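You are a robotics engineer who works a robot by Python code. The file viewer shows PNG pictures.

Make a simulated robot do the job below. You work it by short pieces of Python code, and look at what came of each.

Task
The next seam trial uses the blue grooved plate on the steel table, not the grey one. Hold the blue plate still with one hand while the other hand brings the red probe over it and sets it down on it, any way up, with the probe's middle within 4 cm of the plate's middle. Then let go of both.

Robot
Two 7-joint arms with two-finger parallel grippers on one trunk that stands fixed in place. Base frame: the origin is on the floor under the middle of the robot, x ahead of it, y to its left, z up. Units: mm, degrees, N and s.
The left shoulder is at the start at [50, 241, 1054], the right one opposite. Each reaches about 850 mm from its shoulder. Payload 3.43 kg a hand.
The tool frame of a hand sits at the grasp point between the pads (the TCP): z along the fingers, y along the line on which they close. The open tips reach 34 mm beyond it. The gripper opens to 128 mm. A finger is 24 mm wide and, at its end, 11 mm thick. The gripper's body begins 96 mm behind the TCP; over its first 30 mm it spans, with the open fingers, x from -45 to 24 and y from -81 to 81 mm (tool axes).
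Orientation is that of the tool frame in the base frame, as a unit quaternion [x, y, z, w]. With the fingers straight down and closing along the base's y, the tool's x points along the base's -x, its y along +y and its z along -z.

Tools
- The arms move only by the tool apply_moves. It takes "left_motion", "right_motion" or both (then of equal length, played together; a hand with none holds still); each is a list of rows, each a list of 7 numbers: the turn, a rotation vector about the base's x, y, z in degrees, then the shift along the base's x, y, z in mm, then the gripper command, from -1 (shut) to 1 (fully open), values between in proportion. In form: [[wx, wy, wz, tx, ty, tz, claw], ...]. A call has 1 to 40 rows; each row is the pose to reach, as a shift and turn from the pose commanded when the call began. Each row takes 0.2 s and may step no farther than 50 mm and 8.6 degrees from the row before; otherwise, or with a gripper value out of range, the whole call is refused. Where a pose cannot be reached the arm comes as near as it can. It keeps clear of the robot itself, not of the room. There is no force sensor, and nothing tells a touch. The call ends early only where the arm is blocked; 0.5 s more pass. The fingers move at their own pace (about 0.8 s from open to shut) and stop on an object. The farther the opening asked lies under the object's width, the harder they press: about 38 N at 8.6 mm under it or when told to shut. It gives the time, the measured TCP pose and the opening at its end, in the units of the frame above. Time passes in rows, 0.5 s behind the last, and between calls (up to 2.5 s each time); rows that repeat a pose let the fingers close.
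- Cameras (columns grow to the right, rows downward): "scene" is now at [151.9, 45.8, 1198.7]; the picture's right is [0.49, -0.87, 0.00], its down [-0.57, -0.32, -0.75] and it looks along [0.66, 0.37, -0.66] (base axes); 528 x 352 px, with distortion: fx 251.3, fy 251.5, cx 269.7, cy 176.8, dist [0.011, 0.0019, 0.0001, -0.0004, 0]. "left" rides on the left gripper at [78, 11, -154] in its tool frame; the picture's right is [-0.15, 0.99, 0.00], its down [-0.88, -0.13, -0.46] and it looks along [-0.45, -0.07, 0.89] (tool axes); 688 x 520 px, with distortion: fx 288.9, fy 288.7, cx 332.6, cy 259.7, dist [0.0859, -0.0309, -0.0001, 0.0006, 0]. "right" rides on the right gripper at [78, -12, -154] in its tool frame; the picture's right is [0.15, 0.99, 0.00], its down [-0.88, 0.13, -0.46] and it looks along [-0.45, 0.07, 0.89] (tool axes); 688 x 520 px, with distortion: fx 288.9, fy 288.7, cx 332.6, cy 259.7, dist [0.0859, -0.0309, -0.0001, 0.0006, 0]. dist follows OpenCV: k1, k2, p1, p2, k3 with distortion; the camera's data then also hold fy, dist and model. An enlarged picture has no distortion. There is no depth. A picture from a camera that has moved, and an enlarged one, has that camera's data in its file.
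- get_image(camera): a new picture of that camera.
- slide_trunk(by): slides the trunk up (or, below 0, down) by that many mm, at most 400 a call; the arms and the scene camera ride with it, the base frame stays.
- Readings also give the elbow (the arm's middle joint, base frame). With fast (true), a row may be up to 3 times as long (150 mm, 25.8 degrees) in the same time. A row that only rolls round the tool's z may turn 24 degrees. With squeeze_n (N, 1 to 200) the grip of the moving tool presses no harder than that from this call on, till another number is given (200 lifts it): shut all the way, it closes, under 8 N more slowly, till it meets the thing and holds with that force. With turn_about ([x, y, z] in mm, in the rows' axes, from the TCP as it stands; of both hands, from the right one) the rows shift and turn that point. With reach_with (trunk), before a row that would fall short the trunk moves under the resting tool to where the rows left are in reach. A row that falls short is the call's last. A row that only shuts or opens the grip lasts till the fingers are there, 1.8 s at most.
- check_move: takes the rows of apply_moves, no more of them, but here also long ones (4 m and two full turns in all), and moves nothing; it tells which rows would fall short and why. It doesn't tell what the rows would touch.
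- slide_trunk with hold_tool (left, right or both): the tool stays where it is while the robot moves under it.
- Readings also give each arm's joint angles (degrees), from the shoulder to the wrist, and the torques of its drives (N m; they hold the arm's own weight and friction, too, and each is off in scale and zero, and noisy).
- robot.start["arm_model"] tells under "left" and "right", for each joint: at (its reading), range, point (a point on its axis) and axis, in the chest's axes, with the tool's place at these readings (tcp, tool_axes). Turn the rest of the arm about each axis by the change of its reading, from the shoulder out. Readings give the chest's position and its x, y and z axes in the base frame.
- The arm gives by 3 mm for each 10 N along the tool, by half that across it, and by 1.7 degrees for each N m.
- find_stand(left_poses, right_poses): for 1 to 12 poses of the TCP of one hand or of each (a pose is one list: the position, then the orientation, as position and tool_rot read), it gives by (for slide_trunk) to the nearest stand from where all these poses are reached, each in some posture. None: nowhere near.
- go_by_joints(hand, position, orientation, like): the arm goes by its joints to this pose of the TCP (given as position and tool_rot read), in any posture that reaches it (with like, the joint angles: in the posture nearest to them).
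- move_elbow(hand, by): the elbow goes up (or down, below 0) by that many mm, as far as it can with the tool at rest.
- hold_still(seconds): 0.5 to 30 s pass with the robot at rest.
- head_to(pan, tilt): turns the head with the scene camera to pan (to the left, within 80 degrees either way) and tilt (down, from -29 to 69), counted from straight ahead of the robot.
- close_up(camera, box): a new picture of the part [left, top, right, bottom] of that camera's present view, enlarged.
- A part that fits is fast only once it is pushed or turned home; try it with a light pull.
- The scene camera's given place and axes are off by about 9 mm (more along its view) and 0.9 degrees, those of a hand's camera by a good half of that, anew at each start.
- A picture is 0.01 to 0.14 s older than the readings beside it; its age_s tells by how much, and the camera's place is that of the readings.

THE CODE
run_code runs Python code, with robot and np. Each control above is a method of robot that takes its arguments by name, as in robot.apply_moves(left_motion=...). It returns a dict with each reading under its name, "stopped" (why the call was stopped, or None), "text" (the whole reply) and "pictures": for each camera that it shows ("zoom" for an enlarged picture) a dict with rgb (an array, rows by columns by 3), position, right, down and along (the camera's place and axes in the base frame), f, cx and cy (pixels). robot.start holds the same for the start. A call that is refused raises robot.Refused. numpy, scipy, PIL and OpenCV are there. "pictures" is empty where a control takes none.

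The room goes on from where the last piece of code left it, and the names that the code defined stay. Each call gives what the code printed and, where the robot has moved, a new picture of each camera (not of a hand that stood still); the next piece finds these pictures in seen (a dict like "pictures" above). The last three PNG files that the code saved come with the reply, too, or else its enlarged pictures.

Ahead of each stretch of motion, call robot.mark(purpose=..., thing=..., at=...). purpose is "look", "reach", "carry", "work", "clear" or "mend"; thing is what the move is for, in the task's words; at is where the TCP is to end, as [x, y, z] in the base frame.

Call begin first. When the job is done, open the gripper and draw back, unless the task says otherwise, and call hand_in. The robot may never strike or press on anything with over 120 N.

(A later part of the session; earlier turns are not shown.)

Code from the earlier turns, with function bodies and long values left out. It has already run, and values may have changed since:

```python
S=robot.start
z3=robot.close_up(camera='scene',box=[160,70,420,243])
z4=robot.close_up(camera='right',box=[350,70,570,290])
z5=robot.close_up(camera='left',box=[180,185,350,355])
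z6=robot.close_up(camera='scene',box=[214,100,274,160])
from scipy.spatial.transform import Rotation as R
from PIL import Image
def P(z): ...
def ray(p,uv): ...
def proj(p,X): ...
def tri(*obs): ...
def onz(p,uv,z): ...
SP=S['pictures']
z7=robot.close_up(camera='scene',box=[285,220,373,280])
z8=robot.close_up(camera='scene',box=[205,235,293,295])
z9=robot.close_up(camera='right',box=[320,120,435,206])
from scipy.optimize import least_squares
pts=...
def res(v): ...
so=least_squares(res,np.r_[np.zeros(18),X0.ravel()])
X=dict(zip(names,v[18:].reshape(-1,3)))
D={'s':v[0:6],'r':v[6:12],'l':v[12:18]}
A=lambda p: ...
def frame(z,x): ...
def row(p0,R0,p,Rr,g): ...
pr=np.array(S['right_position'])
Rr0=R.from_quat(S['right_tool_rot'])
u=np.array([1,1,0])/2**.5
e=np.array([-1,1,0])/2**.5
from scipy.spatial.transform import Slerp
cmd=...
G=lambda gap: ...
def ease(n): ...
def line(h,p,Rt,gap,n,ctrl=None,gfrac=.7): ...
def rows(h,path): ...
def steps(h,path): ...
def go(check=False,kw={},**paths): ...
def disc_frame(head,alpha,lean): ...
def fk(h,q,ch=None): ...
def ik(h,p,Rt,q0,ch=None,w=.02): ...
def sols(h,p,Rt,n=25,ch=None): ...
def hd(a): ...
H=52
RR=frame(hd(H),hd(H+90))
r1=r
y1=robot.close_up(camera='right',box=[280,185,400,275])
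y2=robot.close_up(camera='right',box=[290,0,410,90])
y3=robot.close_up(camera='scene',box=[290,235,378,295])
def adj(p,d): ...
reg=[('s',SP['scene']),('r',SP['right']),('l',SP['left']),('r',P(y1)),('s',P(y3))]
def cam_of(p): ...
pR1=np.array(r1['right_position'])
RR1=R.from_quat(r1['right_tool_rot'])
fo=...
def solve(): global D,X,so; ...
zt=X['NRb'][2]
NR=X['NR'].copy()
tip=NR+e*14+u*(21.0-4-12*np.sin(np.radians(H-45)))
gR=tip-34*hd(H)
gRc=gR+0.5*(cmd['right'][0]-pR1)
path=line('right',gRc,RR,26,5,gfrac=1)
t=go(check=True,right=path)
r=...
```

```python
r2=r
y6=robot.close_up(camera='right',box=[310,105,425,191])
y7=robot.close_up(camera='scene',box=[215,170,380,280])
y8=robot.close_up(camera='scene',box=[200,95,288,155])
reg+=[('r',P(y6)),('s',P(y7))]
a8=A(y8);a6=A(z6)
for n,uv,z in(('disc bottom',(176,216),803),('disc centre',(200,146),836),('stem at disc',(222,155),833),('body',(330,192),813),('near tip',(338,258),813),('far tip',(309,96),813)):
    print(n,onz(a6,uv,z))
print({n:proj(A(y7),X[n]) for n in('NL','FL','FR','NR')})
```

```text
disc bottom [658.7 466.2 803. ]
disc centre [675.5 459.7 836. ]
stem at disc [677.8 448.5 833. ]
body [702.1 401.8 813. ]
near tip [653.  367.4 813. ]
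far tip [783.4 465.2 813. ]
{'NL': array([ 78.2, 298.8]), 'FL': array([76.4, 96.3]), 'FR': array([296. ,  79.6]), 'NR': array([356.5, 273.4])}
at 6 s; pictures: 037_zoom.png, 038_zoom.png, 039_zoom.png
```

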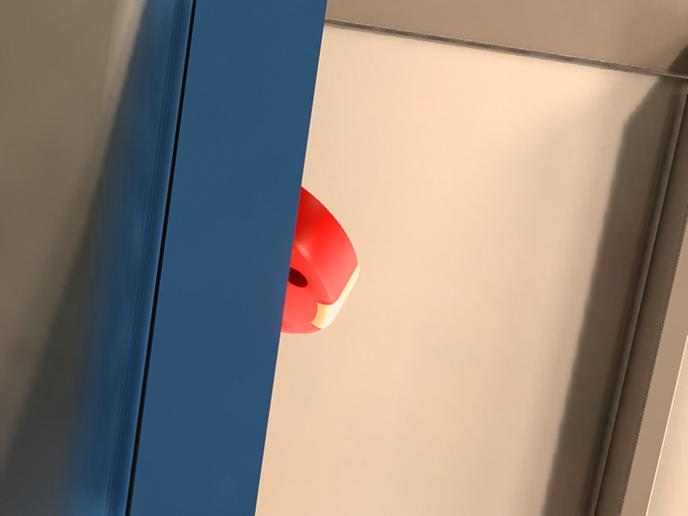

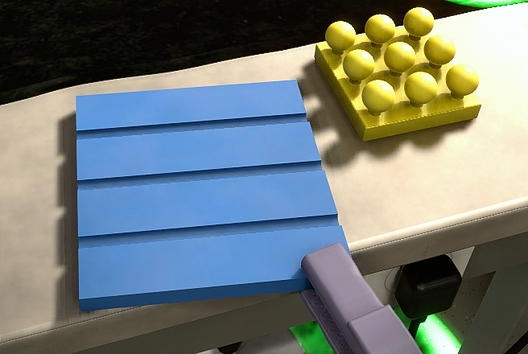

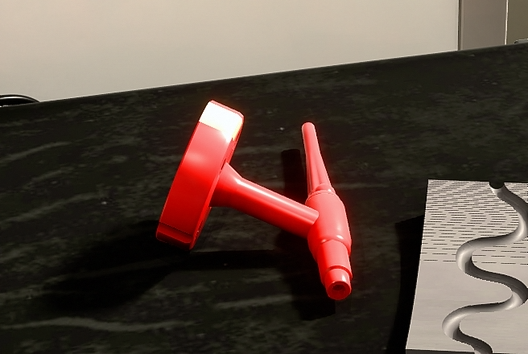

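```python
print('disc top',tri((a8,(216,129)),(A(y6),(343,285))))
dc=np.array([675,459,836.])
RL=disc_frame(37,18,33);zL=RL.as_matrix()[:,2]
gL=dc-zL*48;preL=gL-zL*85
q0=np.array(r2['left_joint angles'])
for seed in([100,36,-107,60,-114,82,-121],[85,45,-75,75,-130,93,-129],[120,45,-125,80,-95,70,-120]):
    q1,er=ik('left',preL,RL,np.array(seed,float));print('goal',q1,round(er,1),fk('left',q1)[2][3])
    for s in np.linspace(0,1,7):
        a,b,pp=fk('left',q0+(q1-q0)*s);print('   ',a,b.as_matrix()[:,2].round(2).tolist(),pp[3])
    q=q1
    for p,yw in((gL,0),(gL+[-20,-20,70],0),([530,300,960],-8),([420,195,940],-15),([420,195,885],-15)):
        q,er=ik('left',np.array(p,float),R.from_euler('z',yw,degrees=True)*RL,q);print('  then',q,round(er,1),fk('left',q)[2][3])
```

```text
disc top (array([668.5, 441.9, 868.7]), [0.5, 0.5])
goal [ 106.9   34.7 -105.7   67.9 -112.1   92.2 -117.7] 0.0 [ 305.8  401.3 1125.8]
    [ 295.7  326.2 1102.9] [-0.0, 0.0, -1.0] [  63.9  489.5 1239.5]
    [ 327.4  424.5 1068.7] [0.14, -0.18, -0.97] [  34.4  531.5 1162.4]
    [367.8 473.6 989. ] [0.18, -0.31, -0.93] [  53.3  550.1 1082.3]
    [428.1 459.9 904.4] [0.13, -0.34, -0.93] [ 113.7  543.6 1027.4]
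    [496.7 413.8 852.5] [0.06, -0.21, -0.98] [ 193.6  513.5 1016.7]
    [566.8 382.5 855.7] [0.1, 0.11, -0.99] [ 265.6  464.2 1053.5]
    [637.9 387.9 942.1] [0.28, 0.53, -0.8] [ 305.8  401.3 1125.8]
  then [  99.4   35.  -107.6   59.2 -114.5   81.8 -121.1] 0.0 [ 312.1  402.8 1091.2]
  then [ 107.    36.4 -105.9   65.8 -112.4   90.4 -121.1] 0.0 [ 301.   409.1 1124.8]
  then [ 113.3   41.5 -102.9  102.7 -107.2  103.2 -101.2] 0.0 [ 276.5  431.7 1146.6]
  then [113.8  32.  -98.8 124.1 -96.9 109.2 -76.8] 0.0 [ 301.1  388.1 1161.5]
  then [ 108.    31.1 -104.   125.9 -104.1  105.9  -72.4] 0.0 [ 313.1  384.3 1134.5]
goal [  91.1   35.   -76.9   67.9 -132.5  103.4 -124.9] 0.0 [ 314.8  402.4 1063.7]
    [ 295.7  326.2 1102.9] [-0.0, 0.0, -1.0] [  63.9  489.5 1239.5]
    [ 329.5  432.1 1076.9] [0.16, -0.11, -0.98] [  38.5  530.8 1164.5]
    [ 365.1  499.3 1005.9] [0.21, -0.18, -0.96] [  54.3  549.8 1085.3]
    [419.8 509.  923.4] [0.17, -0.19, -0.97] [ 107.4  544.6 1024.1]
    [490.  475.6 869.2] [0.11, -0.08, -0.99] [182.6 515.9 997.9]
    [565.7 429.4 869.6] [0.13, 0.18, -0.97] [ 258.7  466.9 1012.9]
    [637.9 387.9 942.1] [0.28, 0.53, -0.8] [ 314.8  402.4 1063.7]
  then [  85.3   35.6  -78.6   59.2 -134.7   91.6 -127.8] 0.0 [ 312.7  405.2 1036.4]
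  then [  91.5   36.7  -76.9   65.8 -132.6  101.2 -128. ] 0.0 [ 309.8  410.2 1065.3]
  then [  96.6   42.   -81.3  102.7 -118.8  115.  -106.5] 0.0 [ 291.4  433.4 1084.9]
  then [ 107.2   32.5  -92.   124.1 -100.1  115.   -77.8] 0.0 [ 310.   390.4 1133.4]
  then [ 101.8   32.1  -97.7  125.9 -107.3  111.3  -74. ] 0.0 [ 317.6  388.8 1106.8]
goal [ 118.1   29.9 -127.9   67.9  -96.2   81.6 -115. ] 0.0 [ 299.6  381.6 1173.1]
    [ 295.7  326.2 1102.9] [-0.0, 0.0, -1.0] [  63.9  489.5 1239.5]
    [ 327.9  416.9 1060.3] [0.13, -0.25, -0.96] [  32.9  533.3 1157. ]
    [374.7 446.5 973. ] [0.16, -0.43, -0.89] [  58.1  550.7 1073.5]
    [438.7 407.4 887.1] [0.08, -0.47, -0.88] [ 128.   539.9 1023.7]
    [501.4 348.7 835.2] [0.0, -0.32, -0.95] [ 212.8  503.8 1027.8]
    [565.8 335.5 837.7] [0.06, 0.05, -1.0] [ 278.5  448.7 1084.3]
    [637.9 387.9 942.1] [0.28, 0.53, -0.8] [ 299.6  381.6 1173.1]
  then [ 109.1   30.5 -129.6   59.2  -98.5   72.6 -118.3] 0.0 [ 313.6  384.9 1131.6]
  then [ 117.9   31.7 -128.3   65.8  -96.6   80.2 -118.4] 0.0 [ 295.9  390.3 1170.3]
  then [ 130.1   35.6 -125.4  102.7  -95.4   88.7  -98.3] 0.0 [ 257.3  408.1 1213.2]
  then [ 132.8   26.4 -118.1  124.1  -87.8   91.3  -76.1] 0.0 [ 265.7  362.8 1240.8]
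  then [ 126.4   24.1 -122.4  125.9  -95.    87.9  -69.3] 0.0 [ 289.4  351.7 1217.4]
at 6 s; pictures: none, as the robot has not moved
```

```python
dc=np.array([672,456,836.]);gL=dc-zL*48
preL=gL-zL*135
q1,er=ik('left',preL,RL,np.array([105,36,-100,75,-115,97,-118.]));print(preL,q1,er)
robot.mark(purpose='reach',thing='red probe',at=gL.round().tolist())
try:
    r=robot.go_by_joints(hand='left',position=preL.tolist(),orientation=RL.as_quat().tolist(),like=q1.tolist())
    print(r['text']);cmd['left']=[preL.copy(),RL,128.];r3=r
except robot.Refused as ex: print('refused',ex)
```

```text
[620.9 358.1 982. ] [ 107.9   33.8  -98.6   71.4 -113.6  100.7 -116.8] 0.0010333801612047414
time_s: 10.7
left_position: [620.0, 357.3, 981.2]
left_tool_rot: [-0.259, 0.912, 0.233, 0.218]
left_finger_gap: 128.1
left_joint angles: [106.8, 33.8, -97.0, 71.4, -114.9, 101.6, -117.0]
left_joint torques: [18.45, -1.33, 5.16, -1.56, -0.86, 0.08, 0.02]
left_elbow: [306.3, 396.5, 1129.2]
right_position: [394.6, 73.0, 806.8]
right_tool_rot: [0.23, 0.669, 0.668, 0.23]
right_finger_gap: 11.8
right_joint angles: [-2.9, 19.5, -43.7, 119.1, -153.0, 13.5, -104.5]
right_joint torques: [5.52, -2.16, 1.02, 5.92, 0.14, -0.92, 0.42]
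right_elbow: [50.2, -333.5, 758.0]
trunk travel left (down, up): [-225.0, 176.0]
chest position: [-0.4, -1.1, 1054.3]
chest axes: [[1.0, 0.0, 0.0], [0.0, 1.0, 0.0001], [0.0, -0.0001, 1.0]]
head pan, tilt: [29.2, 41.1]
at 11 s; pictures: scene, left
```

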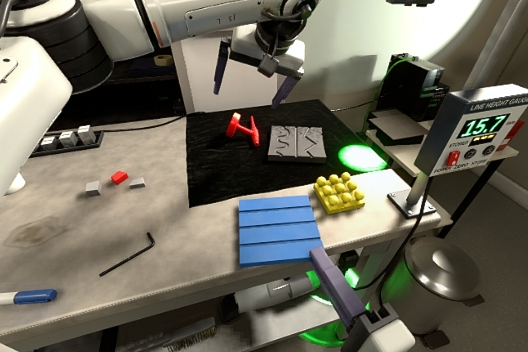

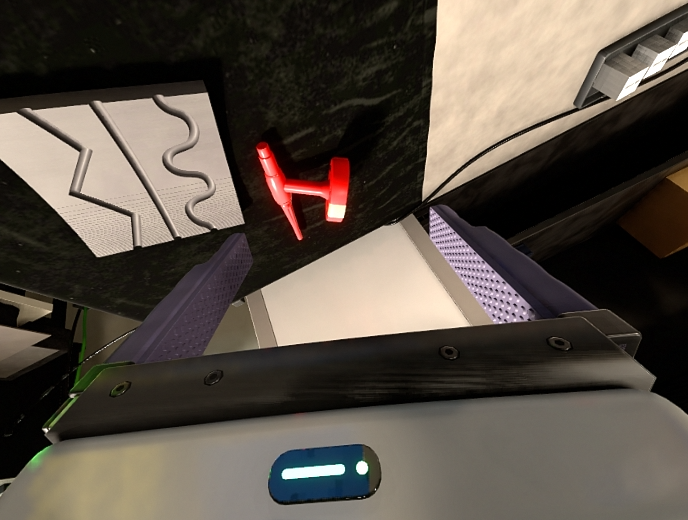

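```python
seen3=dict(seen)
w1=robot.close_up(camera='left',box=[235,132,385,245])
w2=robot.close_up(camera='scene',box=[200,95,288,155])
w3=robot.close_up(camera='left',box=[0,70,260,270])
for z in (w1,w2,w3): print({k:(v if k!='rgb' else v.shape) for k,v in P(z).items()})
```

```text
{'position': array([ 511.3,  254.9, 1068.5]), 'right': array([-0.5,  0.8,  0.4]), 'down': array([ 0.6, -0. ,  0.8]), 'along': array([ 0.6,  0.6, -0.5]), 'f': 1334.4, 'cx': 446.6, 'cy': 582.2, 'age_s': 0.026, 'rgb': (516, 688, 3)}
{'position': array([ 152. ,   45.6, 1199.8]), 'right': array([ 0.5, -0.9, -0. ]), 'down': array([-0.6, -0.3, -0.8]), 'along': array([ 0.7,  0.4, -0.7]), 'f': 1485.2, 'cx': 415.5, 'cy': 482.5, 'age_s': 0.048, 'rgb': (354, 528, 3)}
{'position': array([ 511.3,  254.9, 1068.5]), 'right': array([-0.5,  0.8,  0.4]), 'down': array([ 0.6, -0. ,  0.8]), 'along': array([ 0.6,  0.6, -0.5]), 'f': 768.4, 'cx': 856.1, 'cy': 488.5, 'age_s': 0.026, 'rgb': (516, 688, 3)}
at 11 s; pictures: 042_zoom.png, 043_zoom.png, 044_zoom.png
```

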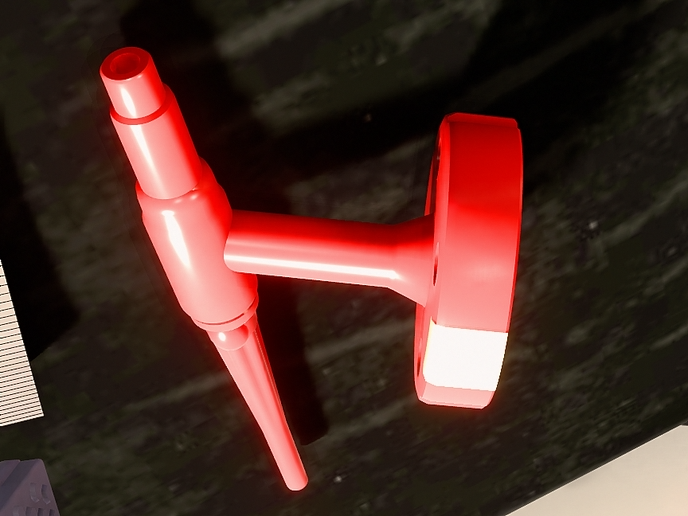

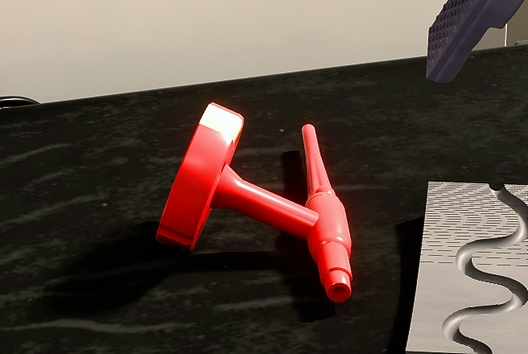

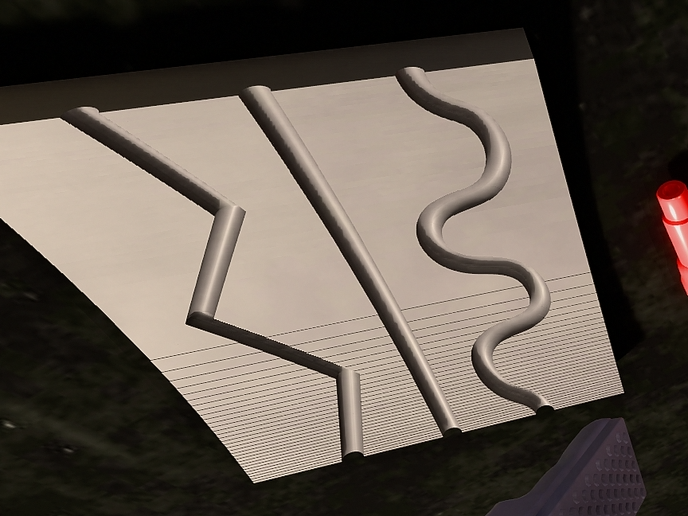

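```python
reg+=[('l',P(w1)),('s',P(w2))]
reg=reg[::-1]
pts.update({'ntip':[(w1,(125,66)),(w2,(340,292))],'ftip':[(w1,(296,483)),(w2,(308,128))],
'p_ni':[(w1,(432,324)),(w2,(232,141)),(y6,(331,304))],'p_no':[(w1,(508,334)),(w2,(199,123)),(y6,(358,265))],
'p_fi':[(w1,(423,380)),(w2,(243,117))],'p_fo':[(w1,(497,391)),(w2,(212,102))],
'g_fl':[(w3,(624,393)),(w2,(429,182))],'g_nl':[(w3,(534,60)),(z3,(219,166))],'g_fr':[(w3,(254,483)),(z3,(328,117))]})
for n in('ntip','ftip','p_ni','p_no','p_fi','p_fo','g_fl','g_nl','g_fr'): print(n,tri(*[(A(p),uv) for p,uv in pts[n]]))
pts.pop('g_nl');pts.pop('g_fr')
solve()
Image.fromarray(P(w1)['rgb']).crop((380,80,560,440)).resize((540,1080),Image.LANCZOS).save('a.png')
Image.fromarray(P(w2)['rgb']).crop((140,85,280,270)).resize((700,925),Image.LANCZOS).save('b.png')
```

```text
ntip (array([658.4, 369.1, 807.8]), [0.1, 0.1])
ftip (array([792.2, 470.6, 807. ]), [0.3, 0.3])
p_ni (array([671.8, 434.6, 864.9]), [2.1, 0.9, 1.7])
p_no (array([666.9, 449.4, 872.5]), [1.1, 0.7, 0.9])
p_fi (array([690.2, 440.2, 866.4]), [0.7, 0.7])
p_fo (array([685.1, 455.1, 873.6]), [0.5, 0.5])
g_fl (array([759.7, 375.8, 815.1]), [0.2, 0.2])
g_nl (array([613.7, 308.4, 832. ]), [0.8, 0.8])
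g_fr (array([815.2, 237.8, 820.9]), [0.3, 0.3])
NRb (318, 251) [-2.8  0.5]
b1 (346, 483) [ 0.1 -3.8]
p_ni (331, 304) [-1.1  3. ]
finger (525, 217) [ 2.4 -1.9]
finger (138, 164) [ 6.1 -0.1]
finger (175, 277) [-0.6 -4.6]
finger (198, 194) [-2.6 -2.8]
finger (299, 376) [0.2 4. ]
finger (277, 146) [-1.1 -1.2]
[[-2.77, -4.75, 1.38, 0.41, 0.27, 0.06], [-0.26, 0.26, 9.0, -0.02, -0.56, 0.27], [-2.58, -0.24, -4.43, -0.29, -0.26, 0.03]] [13.1 33.5  1. ] 22.90126678406132
NL [329.3 204.3 812.7] [0.9 0.7 0.5]
FL [452.  289.  812.7] [0.9 0.9 0.5]
FR [538.1 166.6 812.7] [1.  0.7 0.5]
NR [415.3  80.5 812.7] [0.9 0.5 0.4]
NRb [415.3  80.5 800.6] [0.9 0.5 0.5]
mat [389.8 375.2 803.6] [1.1 1.3 1.6]
hex [204.8 397.6 804. ] [1.5 2.1 4.2]
cube [379.7 583.3 808.8] [2.7 4.7 6. ]
b1 [533.7 109.5 828.8] [1.1 0.5 0.7]
b2 [554.   88.2 829.1] [1.5 0.6 1.7]
b3 [554.6 130.9 829.5] [1.4 0.6 1.6]
ntip [656.6 368.  811. ] [2.6 1.7 3.2]
ftip [787.3 467.  812.3] [7.3 5.5 6.4]
p_ni [673.6 435.  865.2] [1.7 1.3 1.3]
p_no [668.2 450.  872.9] [1.7 1.5 1.2]
p_fi [687.2 437.2 870.2] [3.8 3.5 3.7]
p_fo [682.1 452.7 877.6] [3.6 3.7 3.5]
g_fl [756.8 374.3 818.8] [5.2 2.6 4.8]
at 11 s; pictures: a.png, b.png
```

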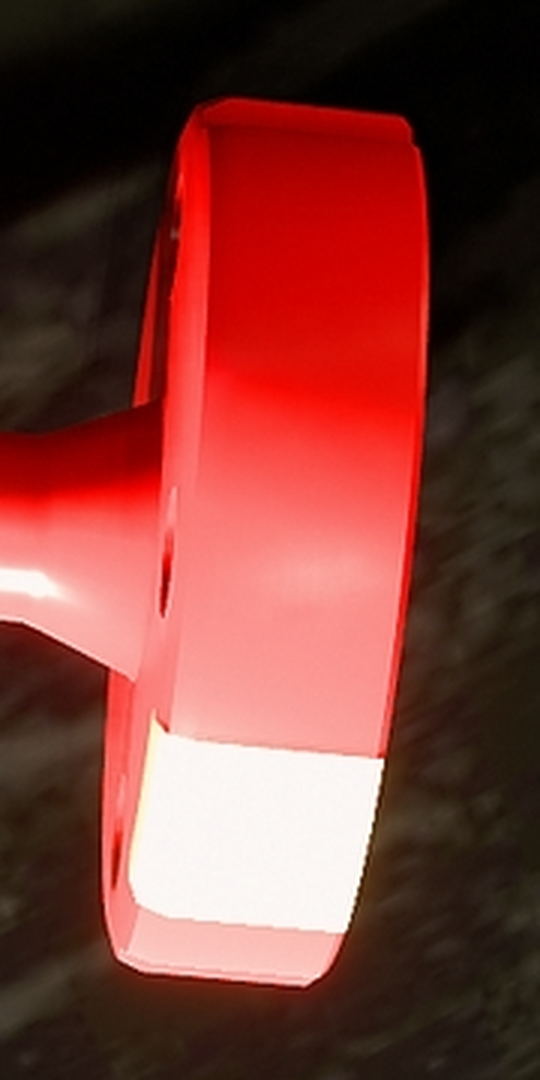

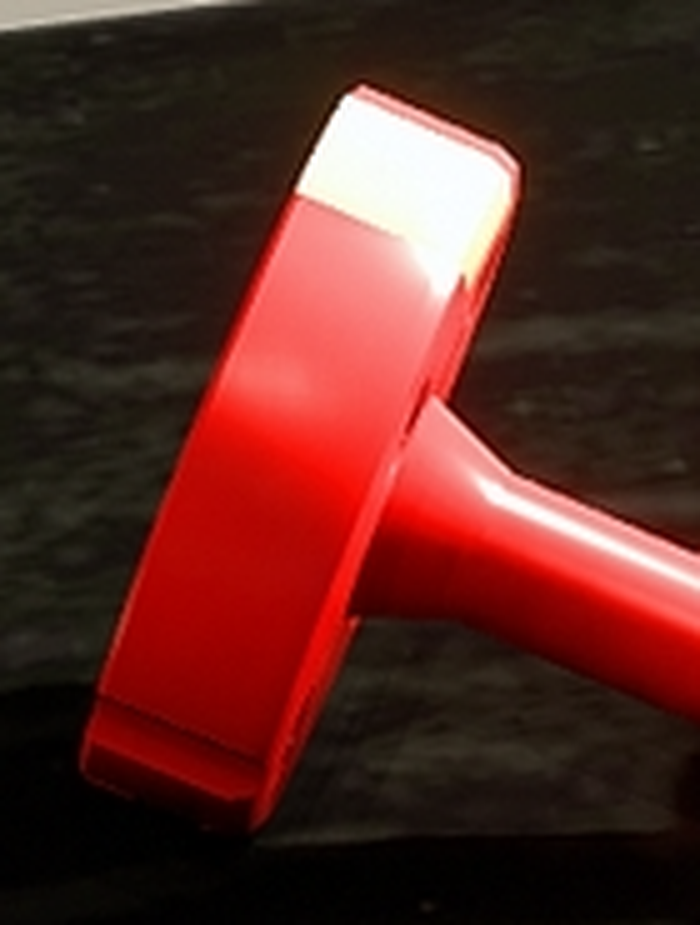

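```python
from PIL import ImageDraw
aw1,aw2,ay6=A(w1),A(w2),A(y6)
def projn(p,Xs):
    v=np.array(Xs,float)-p['position'];d=v@p['along']
    return np.c_[p['cx']+p['f']*(v@p['right'])/d,p['cy']+p['f']*(v@p['down'])/d]
def axis(h,a): return np.array([np.cos(np.radians(h))*np.cos(np.radians(a)),np.sin(np.radians(h))*np.cos(np.radians(a)),-np.sin(np.radians(a))])
th=np.linspace(0,2*np.pi,1440)
def circ(c,s,r):
    a=np.cross(s,[0,0,1]);a/=np.linalg.norm(a);b=np.cross(s,a);return c+r*(np.outer(np.cos(th),a)+np.outer(np.sin(th),b))
def dpoly(C,pt):
    a,b=C[:-1],C[1:];d=b-a;t=np.clip(((pt-a)*d).sum(1)/(d*d).sum(1),0,1);return np.linalg.norm(a+t[:,None]*d-pt,axis=1).min()
f1=lambda L:[(380+x/3,80+y/3) for x,y in L];f2=lambda L:[(140+x/5,85+y/5) for x,y in L]
ob=[(aw1,-1,f1([(420,160),(428,280),(421,450),(408,600),(384,757),(345,932)])),
    (aw1,1,f1([(206,130),(208,280),(196,450),(183,620),(170,735),(128,955),(136,390),(104,700),(103,880)])),
    (aw2,-1,f2([(98,693),(150,545),(205,415),(296,195),(345,97)])),
    (aw2,1,f2([(263,760),(330,585),(385,460),(445,295)])),
    (ay6,-1,[(302,188),(330,215),(350,245),(358,265)]),(ay6,1,[(300,245),(320,280),(331,304)])]
def fr(v):
    c=v[:3];s=axis(v[3],v[4]);r_,t_=v[5],v[6];o=[]
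    for p,sg,L in ob:
        C=projn(p,circ(c+sg*t_/2*s,s,r_));o+=[dpoly(C,np.array(q)) for q in L]
    # stem axis
    for p,L in((aw1,[(240,241),(385,257)]),(aw2,[(312,222),(236,192)])):
        C=projn(p,[c,c+100*s]);o+=[dpoly(C,np.array(q)) for q in L]
    return np.array(o)
sf=least_squares(fr,[678,455,838,-68,25,35,18]);print(sf.x,np.round(sf.fun,1))
dc=sf.x[:3];sD=axis(*sf.x[3:5]);rD,tD=sf.x[5:]
print('lowest',circ(dc-sD*tD/2,sD,rD)[:,2].min(),circ(dc+sD*tD/2,sD,rD)[:,2].min())
def overlay(p,raw,name,extra=[]):
    im=Image.fromarray(P(raw)['rgb']).resize((P(raw)['rgb'].shape[1]*2,P(raw)['rgb'].shape[0]*2));d=ImageDraw.Draw(im)
    for sg in(-1,1): d.line([tuple(x) for x in projn(p,circ(dc+sg*tD/2*sD,sD,rD))*2+.5],fill=(0,255,255))
    d.line([tuple(x) for x in projn(p,[dc,dc+75*sD])*2],fill=(0,255,0))
    for L in extra: d.line([tuple(x) for x in projn(p,L)*2],fill=(255,255,0))
    im.save(name)
overlay(aw1,w1,'a.png');overlay(aw2,w2,'b.png')
```

```text
[675.9 458.4 837.8 -69.5  22.2  35.7  17. ] [1.  0.5 0.1 0.5 0.  0.8 0.1 0.6 1.5 0.5 0.1 0.9 0.3 0.9 0.3 0.1 0.4 1.4
 0.6 0.1 0.6 0.1 1.1 0.7 0.2 1.2 2.  0.3 6.1 1.8 1.6 1.2 0.  3.7 1.1]
lowest 807.9072612067529 801.4830508927463
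at 11 s; pictures: a.png, b.png
```

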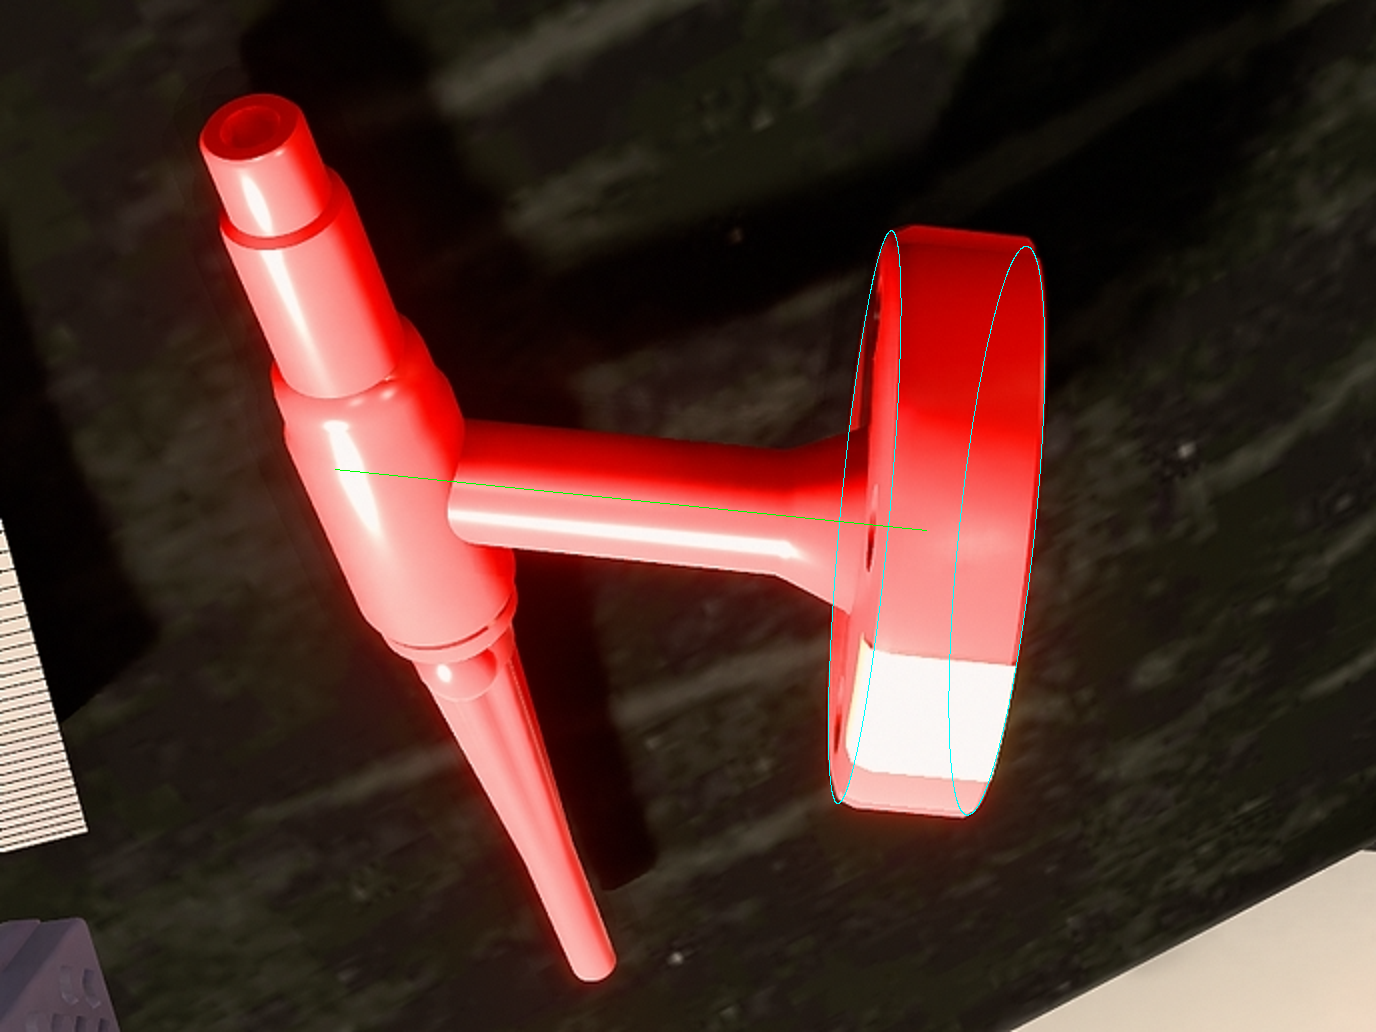

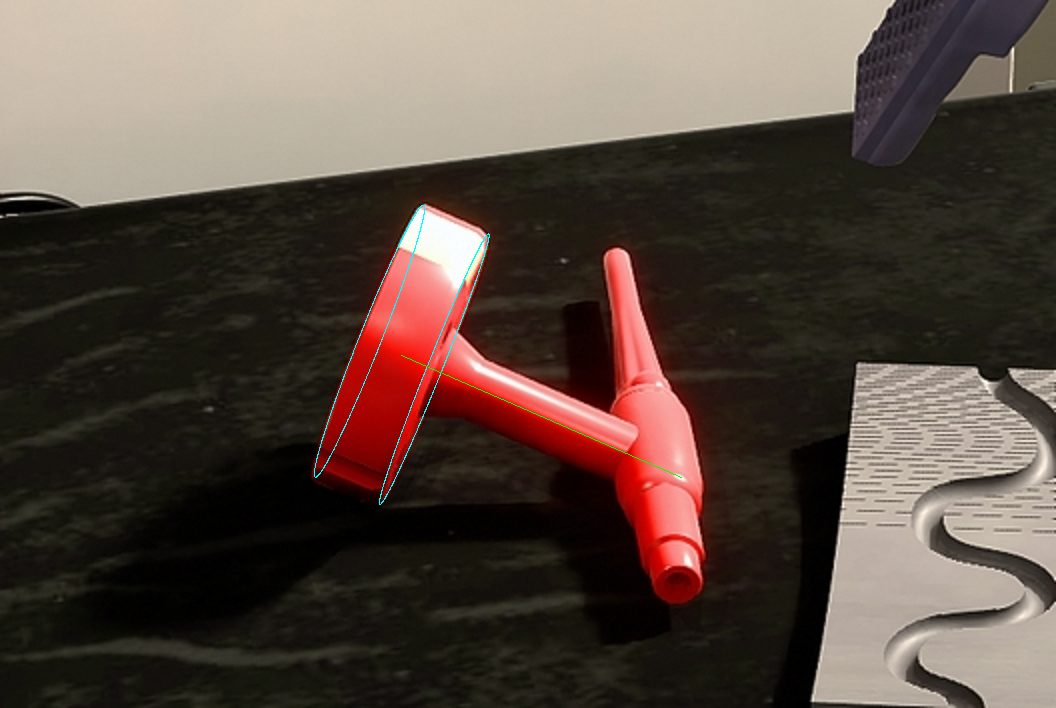

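```python
RL=disc_frame(sf.x[3]+90,sf.x[4],30);zL=RL.as_matrix()[:,2]
gL=dc+0.3*sD-zL*49
print(gL,RL.as_matrix()[:,1]@sD,zL.round(2).tolist())
p0,R0,_=cmd['left'];sl=Slerp([0,1],R.concatenate([R0,RL]))
path=[(p,sl(min(1,(i+1)/5)),max(46,128-82*(i+1)/4)) for i,(p,_,_) in enumerate(line('left',gL,RL,46,9,ctrl=gL-zL*85))]
for p,Rt,g in path: print(RL.inv().apply(p-gL),g)
print(steps('left',path))
t=go(check=True,left=path);print(t)
if 'every row' in t:
    robot.mark(purpose='reach',thing='red probe',at=gL.round().tolist())
    r=go(left=path+[(gL,RL,0)],kw=dict(squeeze_n=35));r4=r
    w4=robot.close_up(camera='left',box=[200,130,460,325])
    w5=robot.close_up(camera='scene',box=[190,85,300,158])
```

```text
[658.6 434.6 877. ] -0.9999999999999998 [0.35, 0.48, -0.8]
[  -5.2  -12.9 -128.4] 107.5
[  -4.2  -10.4 -118.3] 87.0
[  -3.    -7.5 -104. ] 66.5
[ -1.9  -4.8 -86.1] 46
[ -1.1  -2.6 -65.7] 46
[ -0.5  -1.1 -44.7] 46
[ -0.1  -0.3 -25.3] 46
[-0.  -0.  -9.8] 46
[0. 0. 0.] 46
(np.float64(21.06645086604527), np.float64(3.249135234257603))
every row is in reach
time_s: 13.9
left_position: [659.7, 435.2, 878.8]
left_tool_rot: [-0.119, 0.941, 0.228, 0.217]
left_finger_gap: 16.9
left_joint angles: [97.1, 40.9, -100.7, 66.5, -119.2, 80.5, -136.4]
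left_joint torques: [18.72, -1.45, 5.13, -1.14, -0.89, -0.06, -0.01]
left_elbow: [295.0, 430.0, 1080.1]
right_position: [394.6, 73.0, 806.7]
right_tool_rot: [0.23, 0.669, 0.668, 0.23]
right_finger_gap: 11.8
right_joint angles: [-2.9, 19.5, -43.7, 119.1, -152.9, 13.4, -104.4]
right_joint torques: [6.4, -1.69, 0.74, 6.03, 0.24, -1.31, 0.35]
right_elbow: [46.4, -331.2, 757.5]
left joints allow a turn about the tool's z of: [40.0, -330.0]
trunk travel left (down, up): [-225.0, 176.0]
chest position: [-0.4, -1.1, 1054.3]
chest axes: [[1.0, 0.0, 0.0], [0.0, 1.0, 0.0], [0.0, 0.0, 1.0]]
head pan, tilt: [29.2, 41.1]
at 14 s; pictures: scene, left, 047_zoom.png, 048_zoom.png
```

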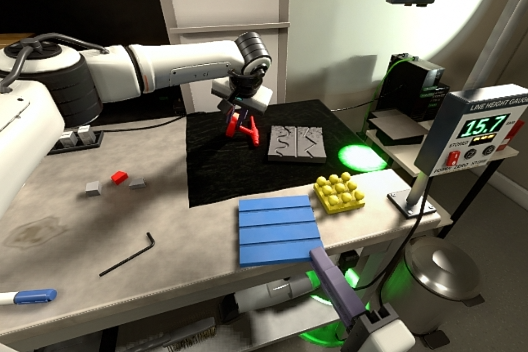

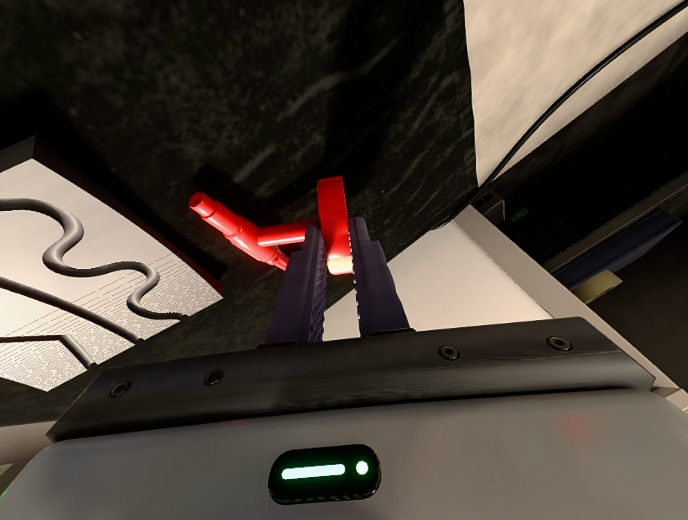

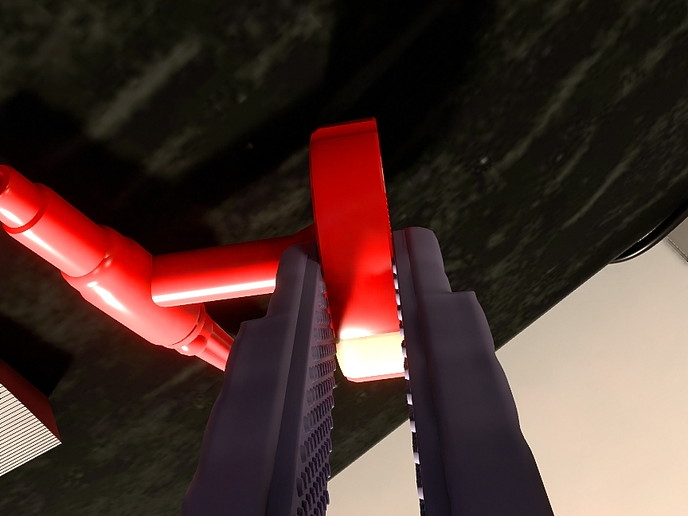

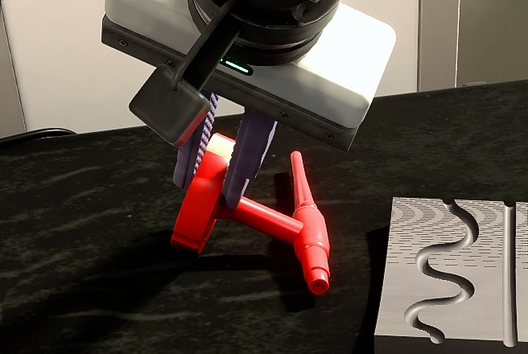

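```python
pc=np.mean([X[n] for n in('NL','FL','FR','NR')],axis=0)
pL4=np.array(r4['left_position']);RL4=R.from_quat(r4['left_tool_rot'])
print('rot err',np.degrees((RL4*RL.inv()).as_rotvec()))
ref=np.array([700,438,802.5]);Rz=R.from_euler('z',-10,degrees=True)
placeL=pc+Rz.apply(pL4-ref);RP=Rz*RL;hover=placeL+[0,0,22]
print(pc,placeL)
p0,R0,_=cmd['left'];sl=Slerp([0,1],R.concatenate([R0,RP]))
B=[p0,p0+[0,0,150],hover+[15,15,75],hover];n=16
tt=np.linspace(0,1,400);Cv=np.array([(1-s)**3*B[0]+3*s*(1-s)**2*B[1]+3*s*s*(1-s)*B[2]+s**3*B[3] for s in tt])
L=np.r_[0,np.cumsum(np.linalg.norm(np.diff(Cv,axis=0),axis=1))];L/=L[-1]
path=[]
for s in ease(n):
    s=min(s,1);p=np.array([np.interp(s,L,Cv[:,k]) for k in range(3)])
    path.append((p,sl(np.clip((s-.12)/.78,0,1)),0))
for p,_,_ in path: print(p,'lowest',round(p[2]-75))
print(steps('left',path))
t=go(check=True,left=path+[(placeL,RP,0),(placeL-RP.apply([0,0,70])+[0,0,30],RP,40)]);print(t)
if 'every row' in t:
    robot.mark(purpose='carry',thing='red probe',at=placeL.round().tolist())
    r=go(left=path);r5=r
    v1=robot.close_up(camera='left',box=[200,130,460,325])
    v2=robot.close_up(camera='scene',box=[215,170,380,280])
    v3=robot.close_up(camera='right',box=[290,30,590,255])
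```

```text
rot err [ 0.1 -0.  -0.1]
[433.7 185.1 812.7] [393.5 189.4 889. ]
[658.1 434.1 889.1] lowest 814
[655.  431.3 906. ] lowest 831
[647.3 424.1 925.7] lowest 851
[633.2 411.2 944.6] lowest 870
[613.6 393.1 959.7] lowest 885
[590.1 371.4 970.2] lowest 895
[564.2 347.5 976.2] lowest 901
[537.1 322.6 978.4] lowest 903
[510.1 297.6 977. ] lowest 902
[484.  273.5 972.7] lowest 898
[459.7 251.1 965.9] lowest 891
[438.2 231.1 956.9] lowest 882
[420.1 214.4 946.2] lowest 871
[406.3 201.4 934.2] lowest 859
[397.4 193.1 921.8] lowest 847
[393.5 189.4 911. ] lowest 836
(np.float64(36.83833635063994), np.float64(1.093325059682588))
every row is in reach
time_s: 17.5
left_position: [393.0, 188.8, 909.0]
left_tool_rot: [-0.036, 0.948, 0.209, 0.237]
left_finger_gap: 0.2
left_joint angles: [119.8, 29.8, -108.6, 131.6, -95.8, 99.7, -79.1]
left_joint torques: [11.93, -0.25, 4.38, -2.04, -0.53, 0.43, -0.04]
left_elbow: [296.2, 378.8, 1187.9]
right_position: [394.6, 73.0, 806.7]
right_tool_rot: [0.23, 0.669, 0.668, 0.23]
right_finger_gap: 11.8
right_joint angles: [-2.9, 19.5, -43.7, 119.1, -152.9, 13.4, -104.5]
right_joint torques: [5.99, -2.03, 1.29, 6.31, 0.26, -0.8, 0.38]
right_elbow: [46.4, -331.2, 757.5]
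left joints allow a turn about the tool's z of: [90.0, -250.0]
trunk travel left (down, up): [-225.0, 176.0]
chest position: [-0.3, -1.1, 1054.6]
chest axes: [[1.0, 0.0, -0.0001], [0.0, 1.0, 0.0], [0.0001, 0.0, 1.0]]
head pan, tilt: [29.2, 41.1]
at 17 s; pictures: scene, left, 052_zoom.png, 053_zoom.png, 054_zoom.png
```

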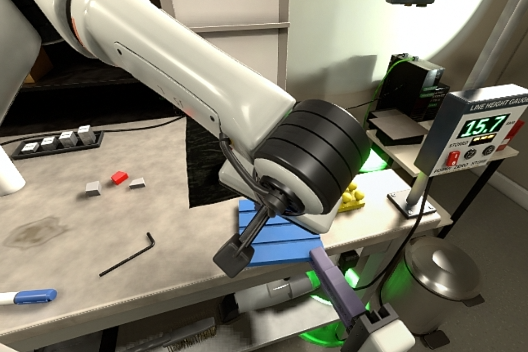

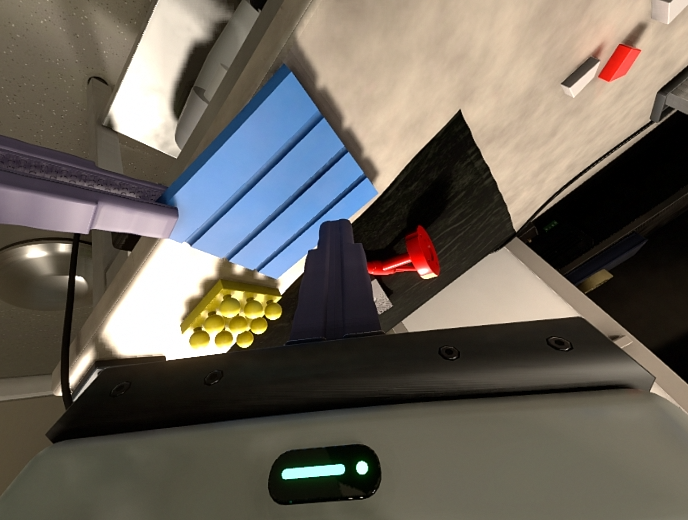

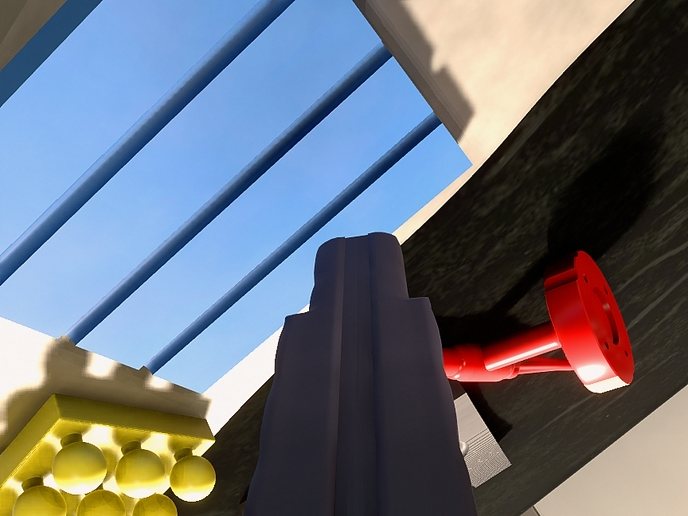

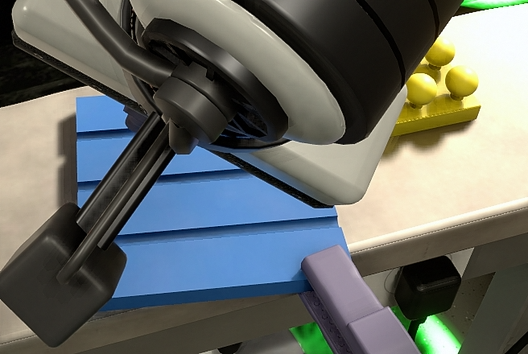

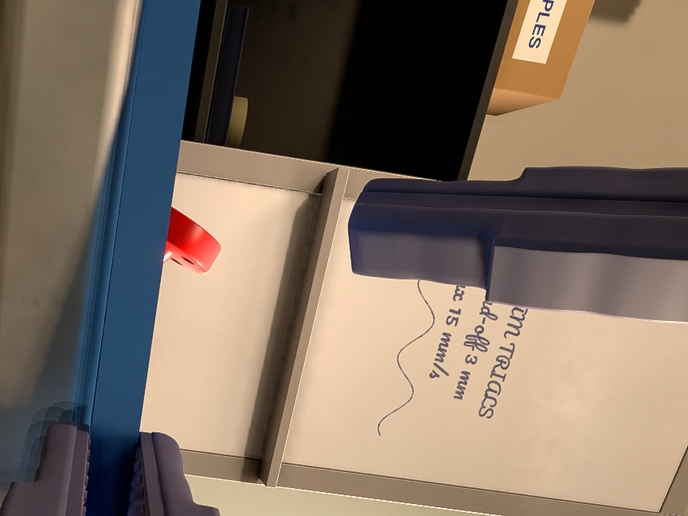

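```python
seen5=dict(seen)
v4=robot.close_up(camera='left',box=[345,205,460,291])
v5=robot.close_up(camera='right',box=[320,85,435,171])
v6=robot.close_up(camera='left',box=[300,90,560,330])
reg=[('l',P(v4)),('r',P(v5)),('s',P(v2))]+reg
av4,av5=A(v4),A(v5)
print(tri((A(v1),(600,385)),(A(v3),(205,265))))
print('grey far-left corner predicted',proj(av4,X['g_fl']), 'mat corner',proj(A(seen5['left']),X['mat']))
print(r4['left_joint torques'],r3['left_joint torques'])
```

```text
(array([577.7, 357.1, 866.3]), [1.6, 1.6])
grey far-left corner predicted [286.1 595.9] mat corner [462. 109.]
[18.72, -1.45, 5.13, -1.14, -0.89, -0.06, -0.01] [18.45, -1.33, 5.16, -1.56, -0.86, 0.08, 0.02]
at 17 s; pictures: 056_zoom.png, 057_zoom.png, 058_zoom.png
```

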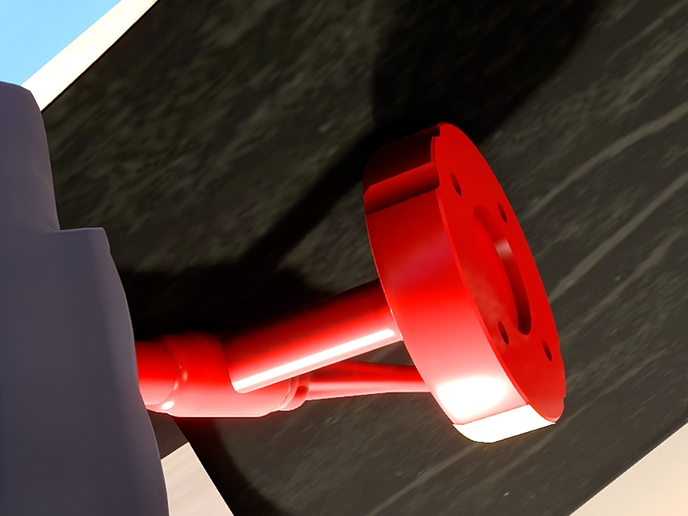

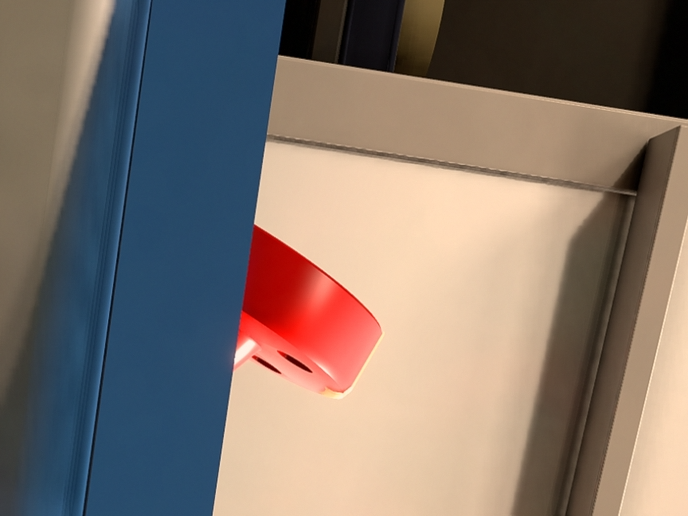

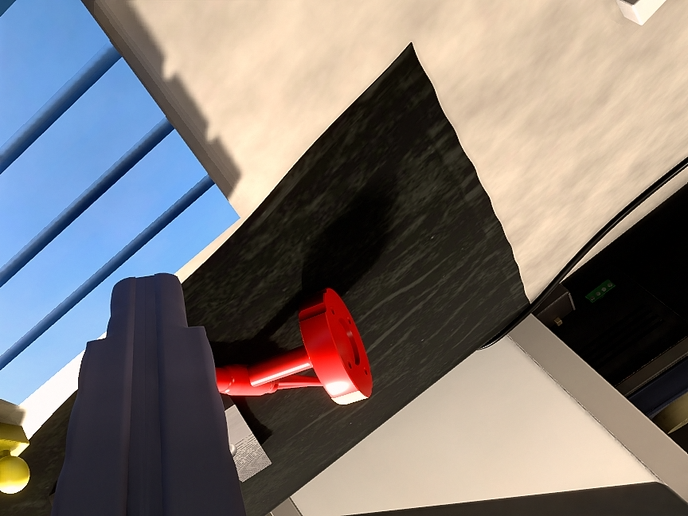

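```python
ob=[(av4,-1,[(441,123),(470,140),(515,210),(552,310),(566,395),(556,424),(527,403),(480,325),(450,250),(437,190)]),
    (av4,1,[(366,165),(366,212),(381,280),(408,350),(430,392),(453,424)]),
    (av5,-1,[(254,225),(300,255),(350,293),(381,332)]),(av5,1,[(243,311),(290,341),(325,372),(336,390),(290,384),(250,364)])]
def fr2(v,ob,stem):
    c=v[:3];s=axis(v[3],v[4]);o=[]
    for p,sg,L in ob:
        C=projn(p,circ(c+sg*tD/2*s,s,rD));o+=[dpoly(C,np.array(q)) for q in L]
    for p,L in stem:
        C=projn(p,[c,c+100*s]);o+=[dpoly(C,np.array(q)) for q in L]
    return np.array(o)
s2=least_squares(fr2,[583,372,838,-85,22],args=(ob,[(av4,[(235,366),(385,311)])]));print(s2.x,s2.fun.round(1))
dc0,sD0=dc.copy(),sD.copy()
dc=s2.x[:3];sD=axis(*s2.x[3:5]);print('lowest',circ(dc+sD*tD/2,sD,rD)[:,2].min())
Rw=R.from_euler('z',s2.x[3]-sf.x[3],degrees=True)
nt,ft=[dc+Rw.apply(X[n]-dc0) for n in('ntip','ftip')];print(nt,ft)
gp=[[613.7,308.4,832],X['g_fl'],[815,238,821]]
overlay(av4,v4,'a.png',[[nt,ft],gp]);overlay(av5,v5,'b.png');overlay(A(v1),v1,'c.png',[[nt,ft],gp])
```

```text
[583.4 376.  829.8 -71.3  13.4] [19.5 15.5 17.  16.4 14.6 11.4  4.9  1.7  1.   0.1  7.3  7.4  9.9  8.4
  5.6  1.4  2.1  1.6 16.4 39.2 14.1  8.4  6.3 15.6 30.4 53.   1.3  5.2]
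lowest 793.0519932726595
[561.3 286.1 803. ] [695.  381.  804.3]
at 17 s; pictures: a.png, b.png, c.png
```

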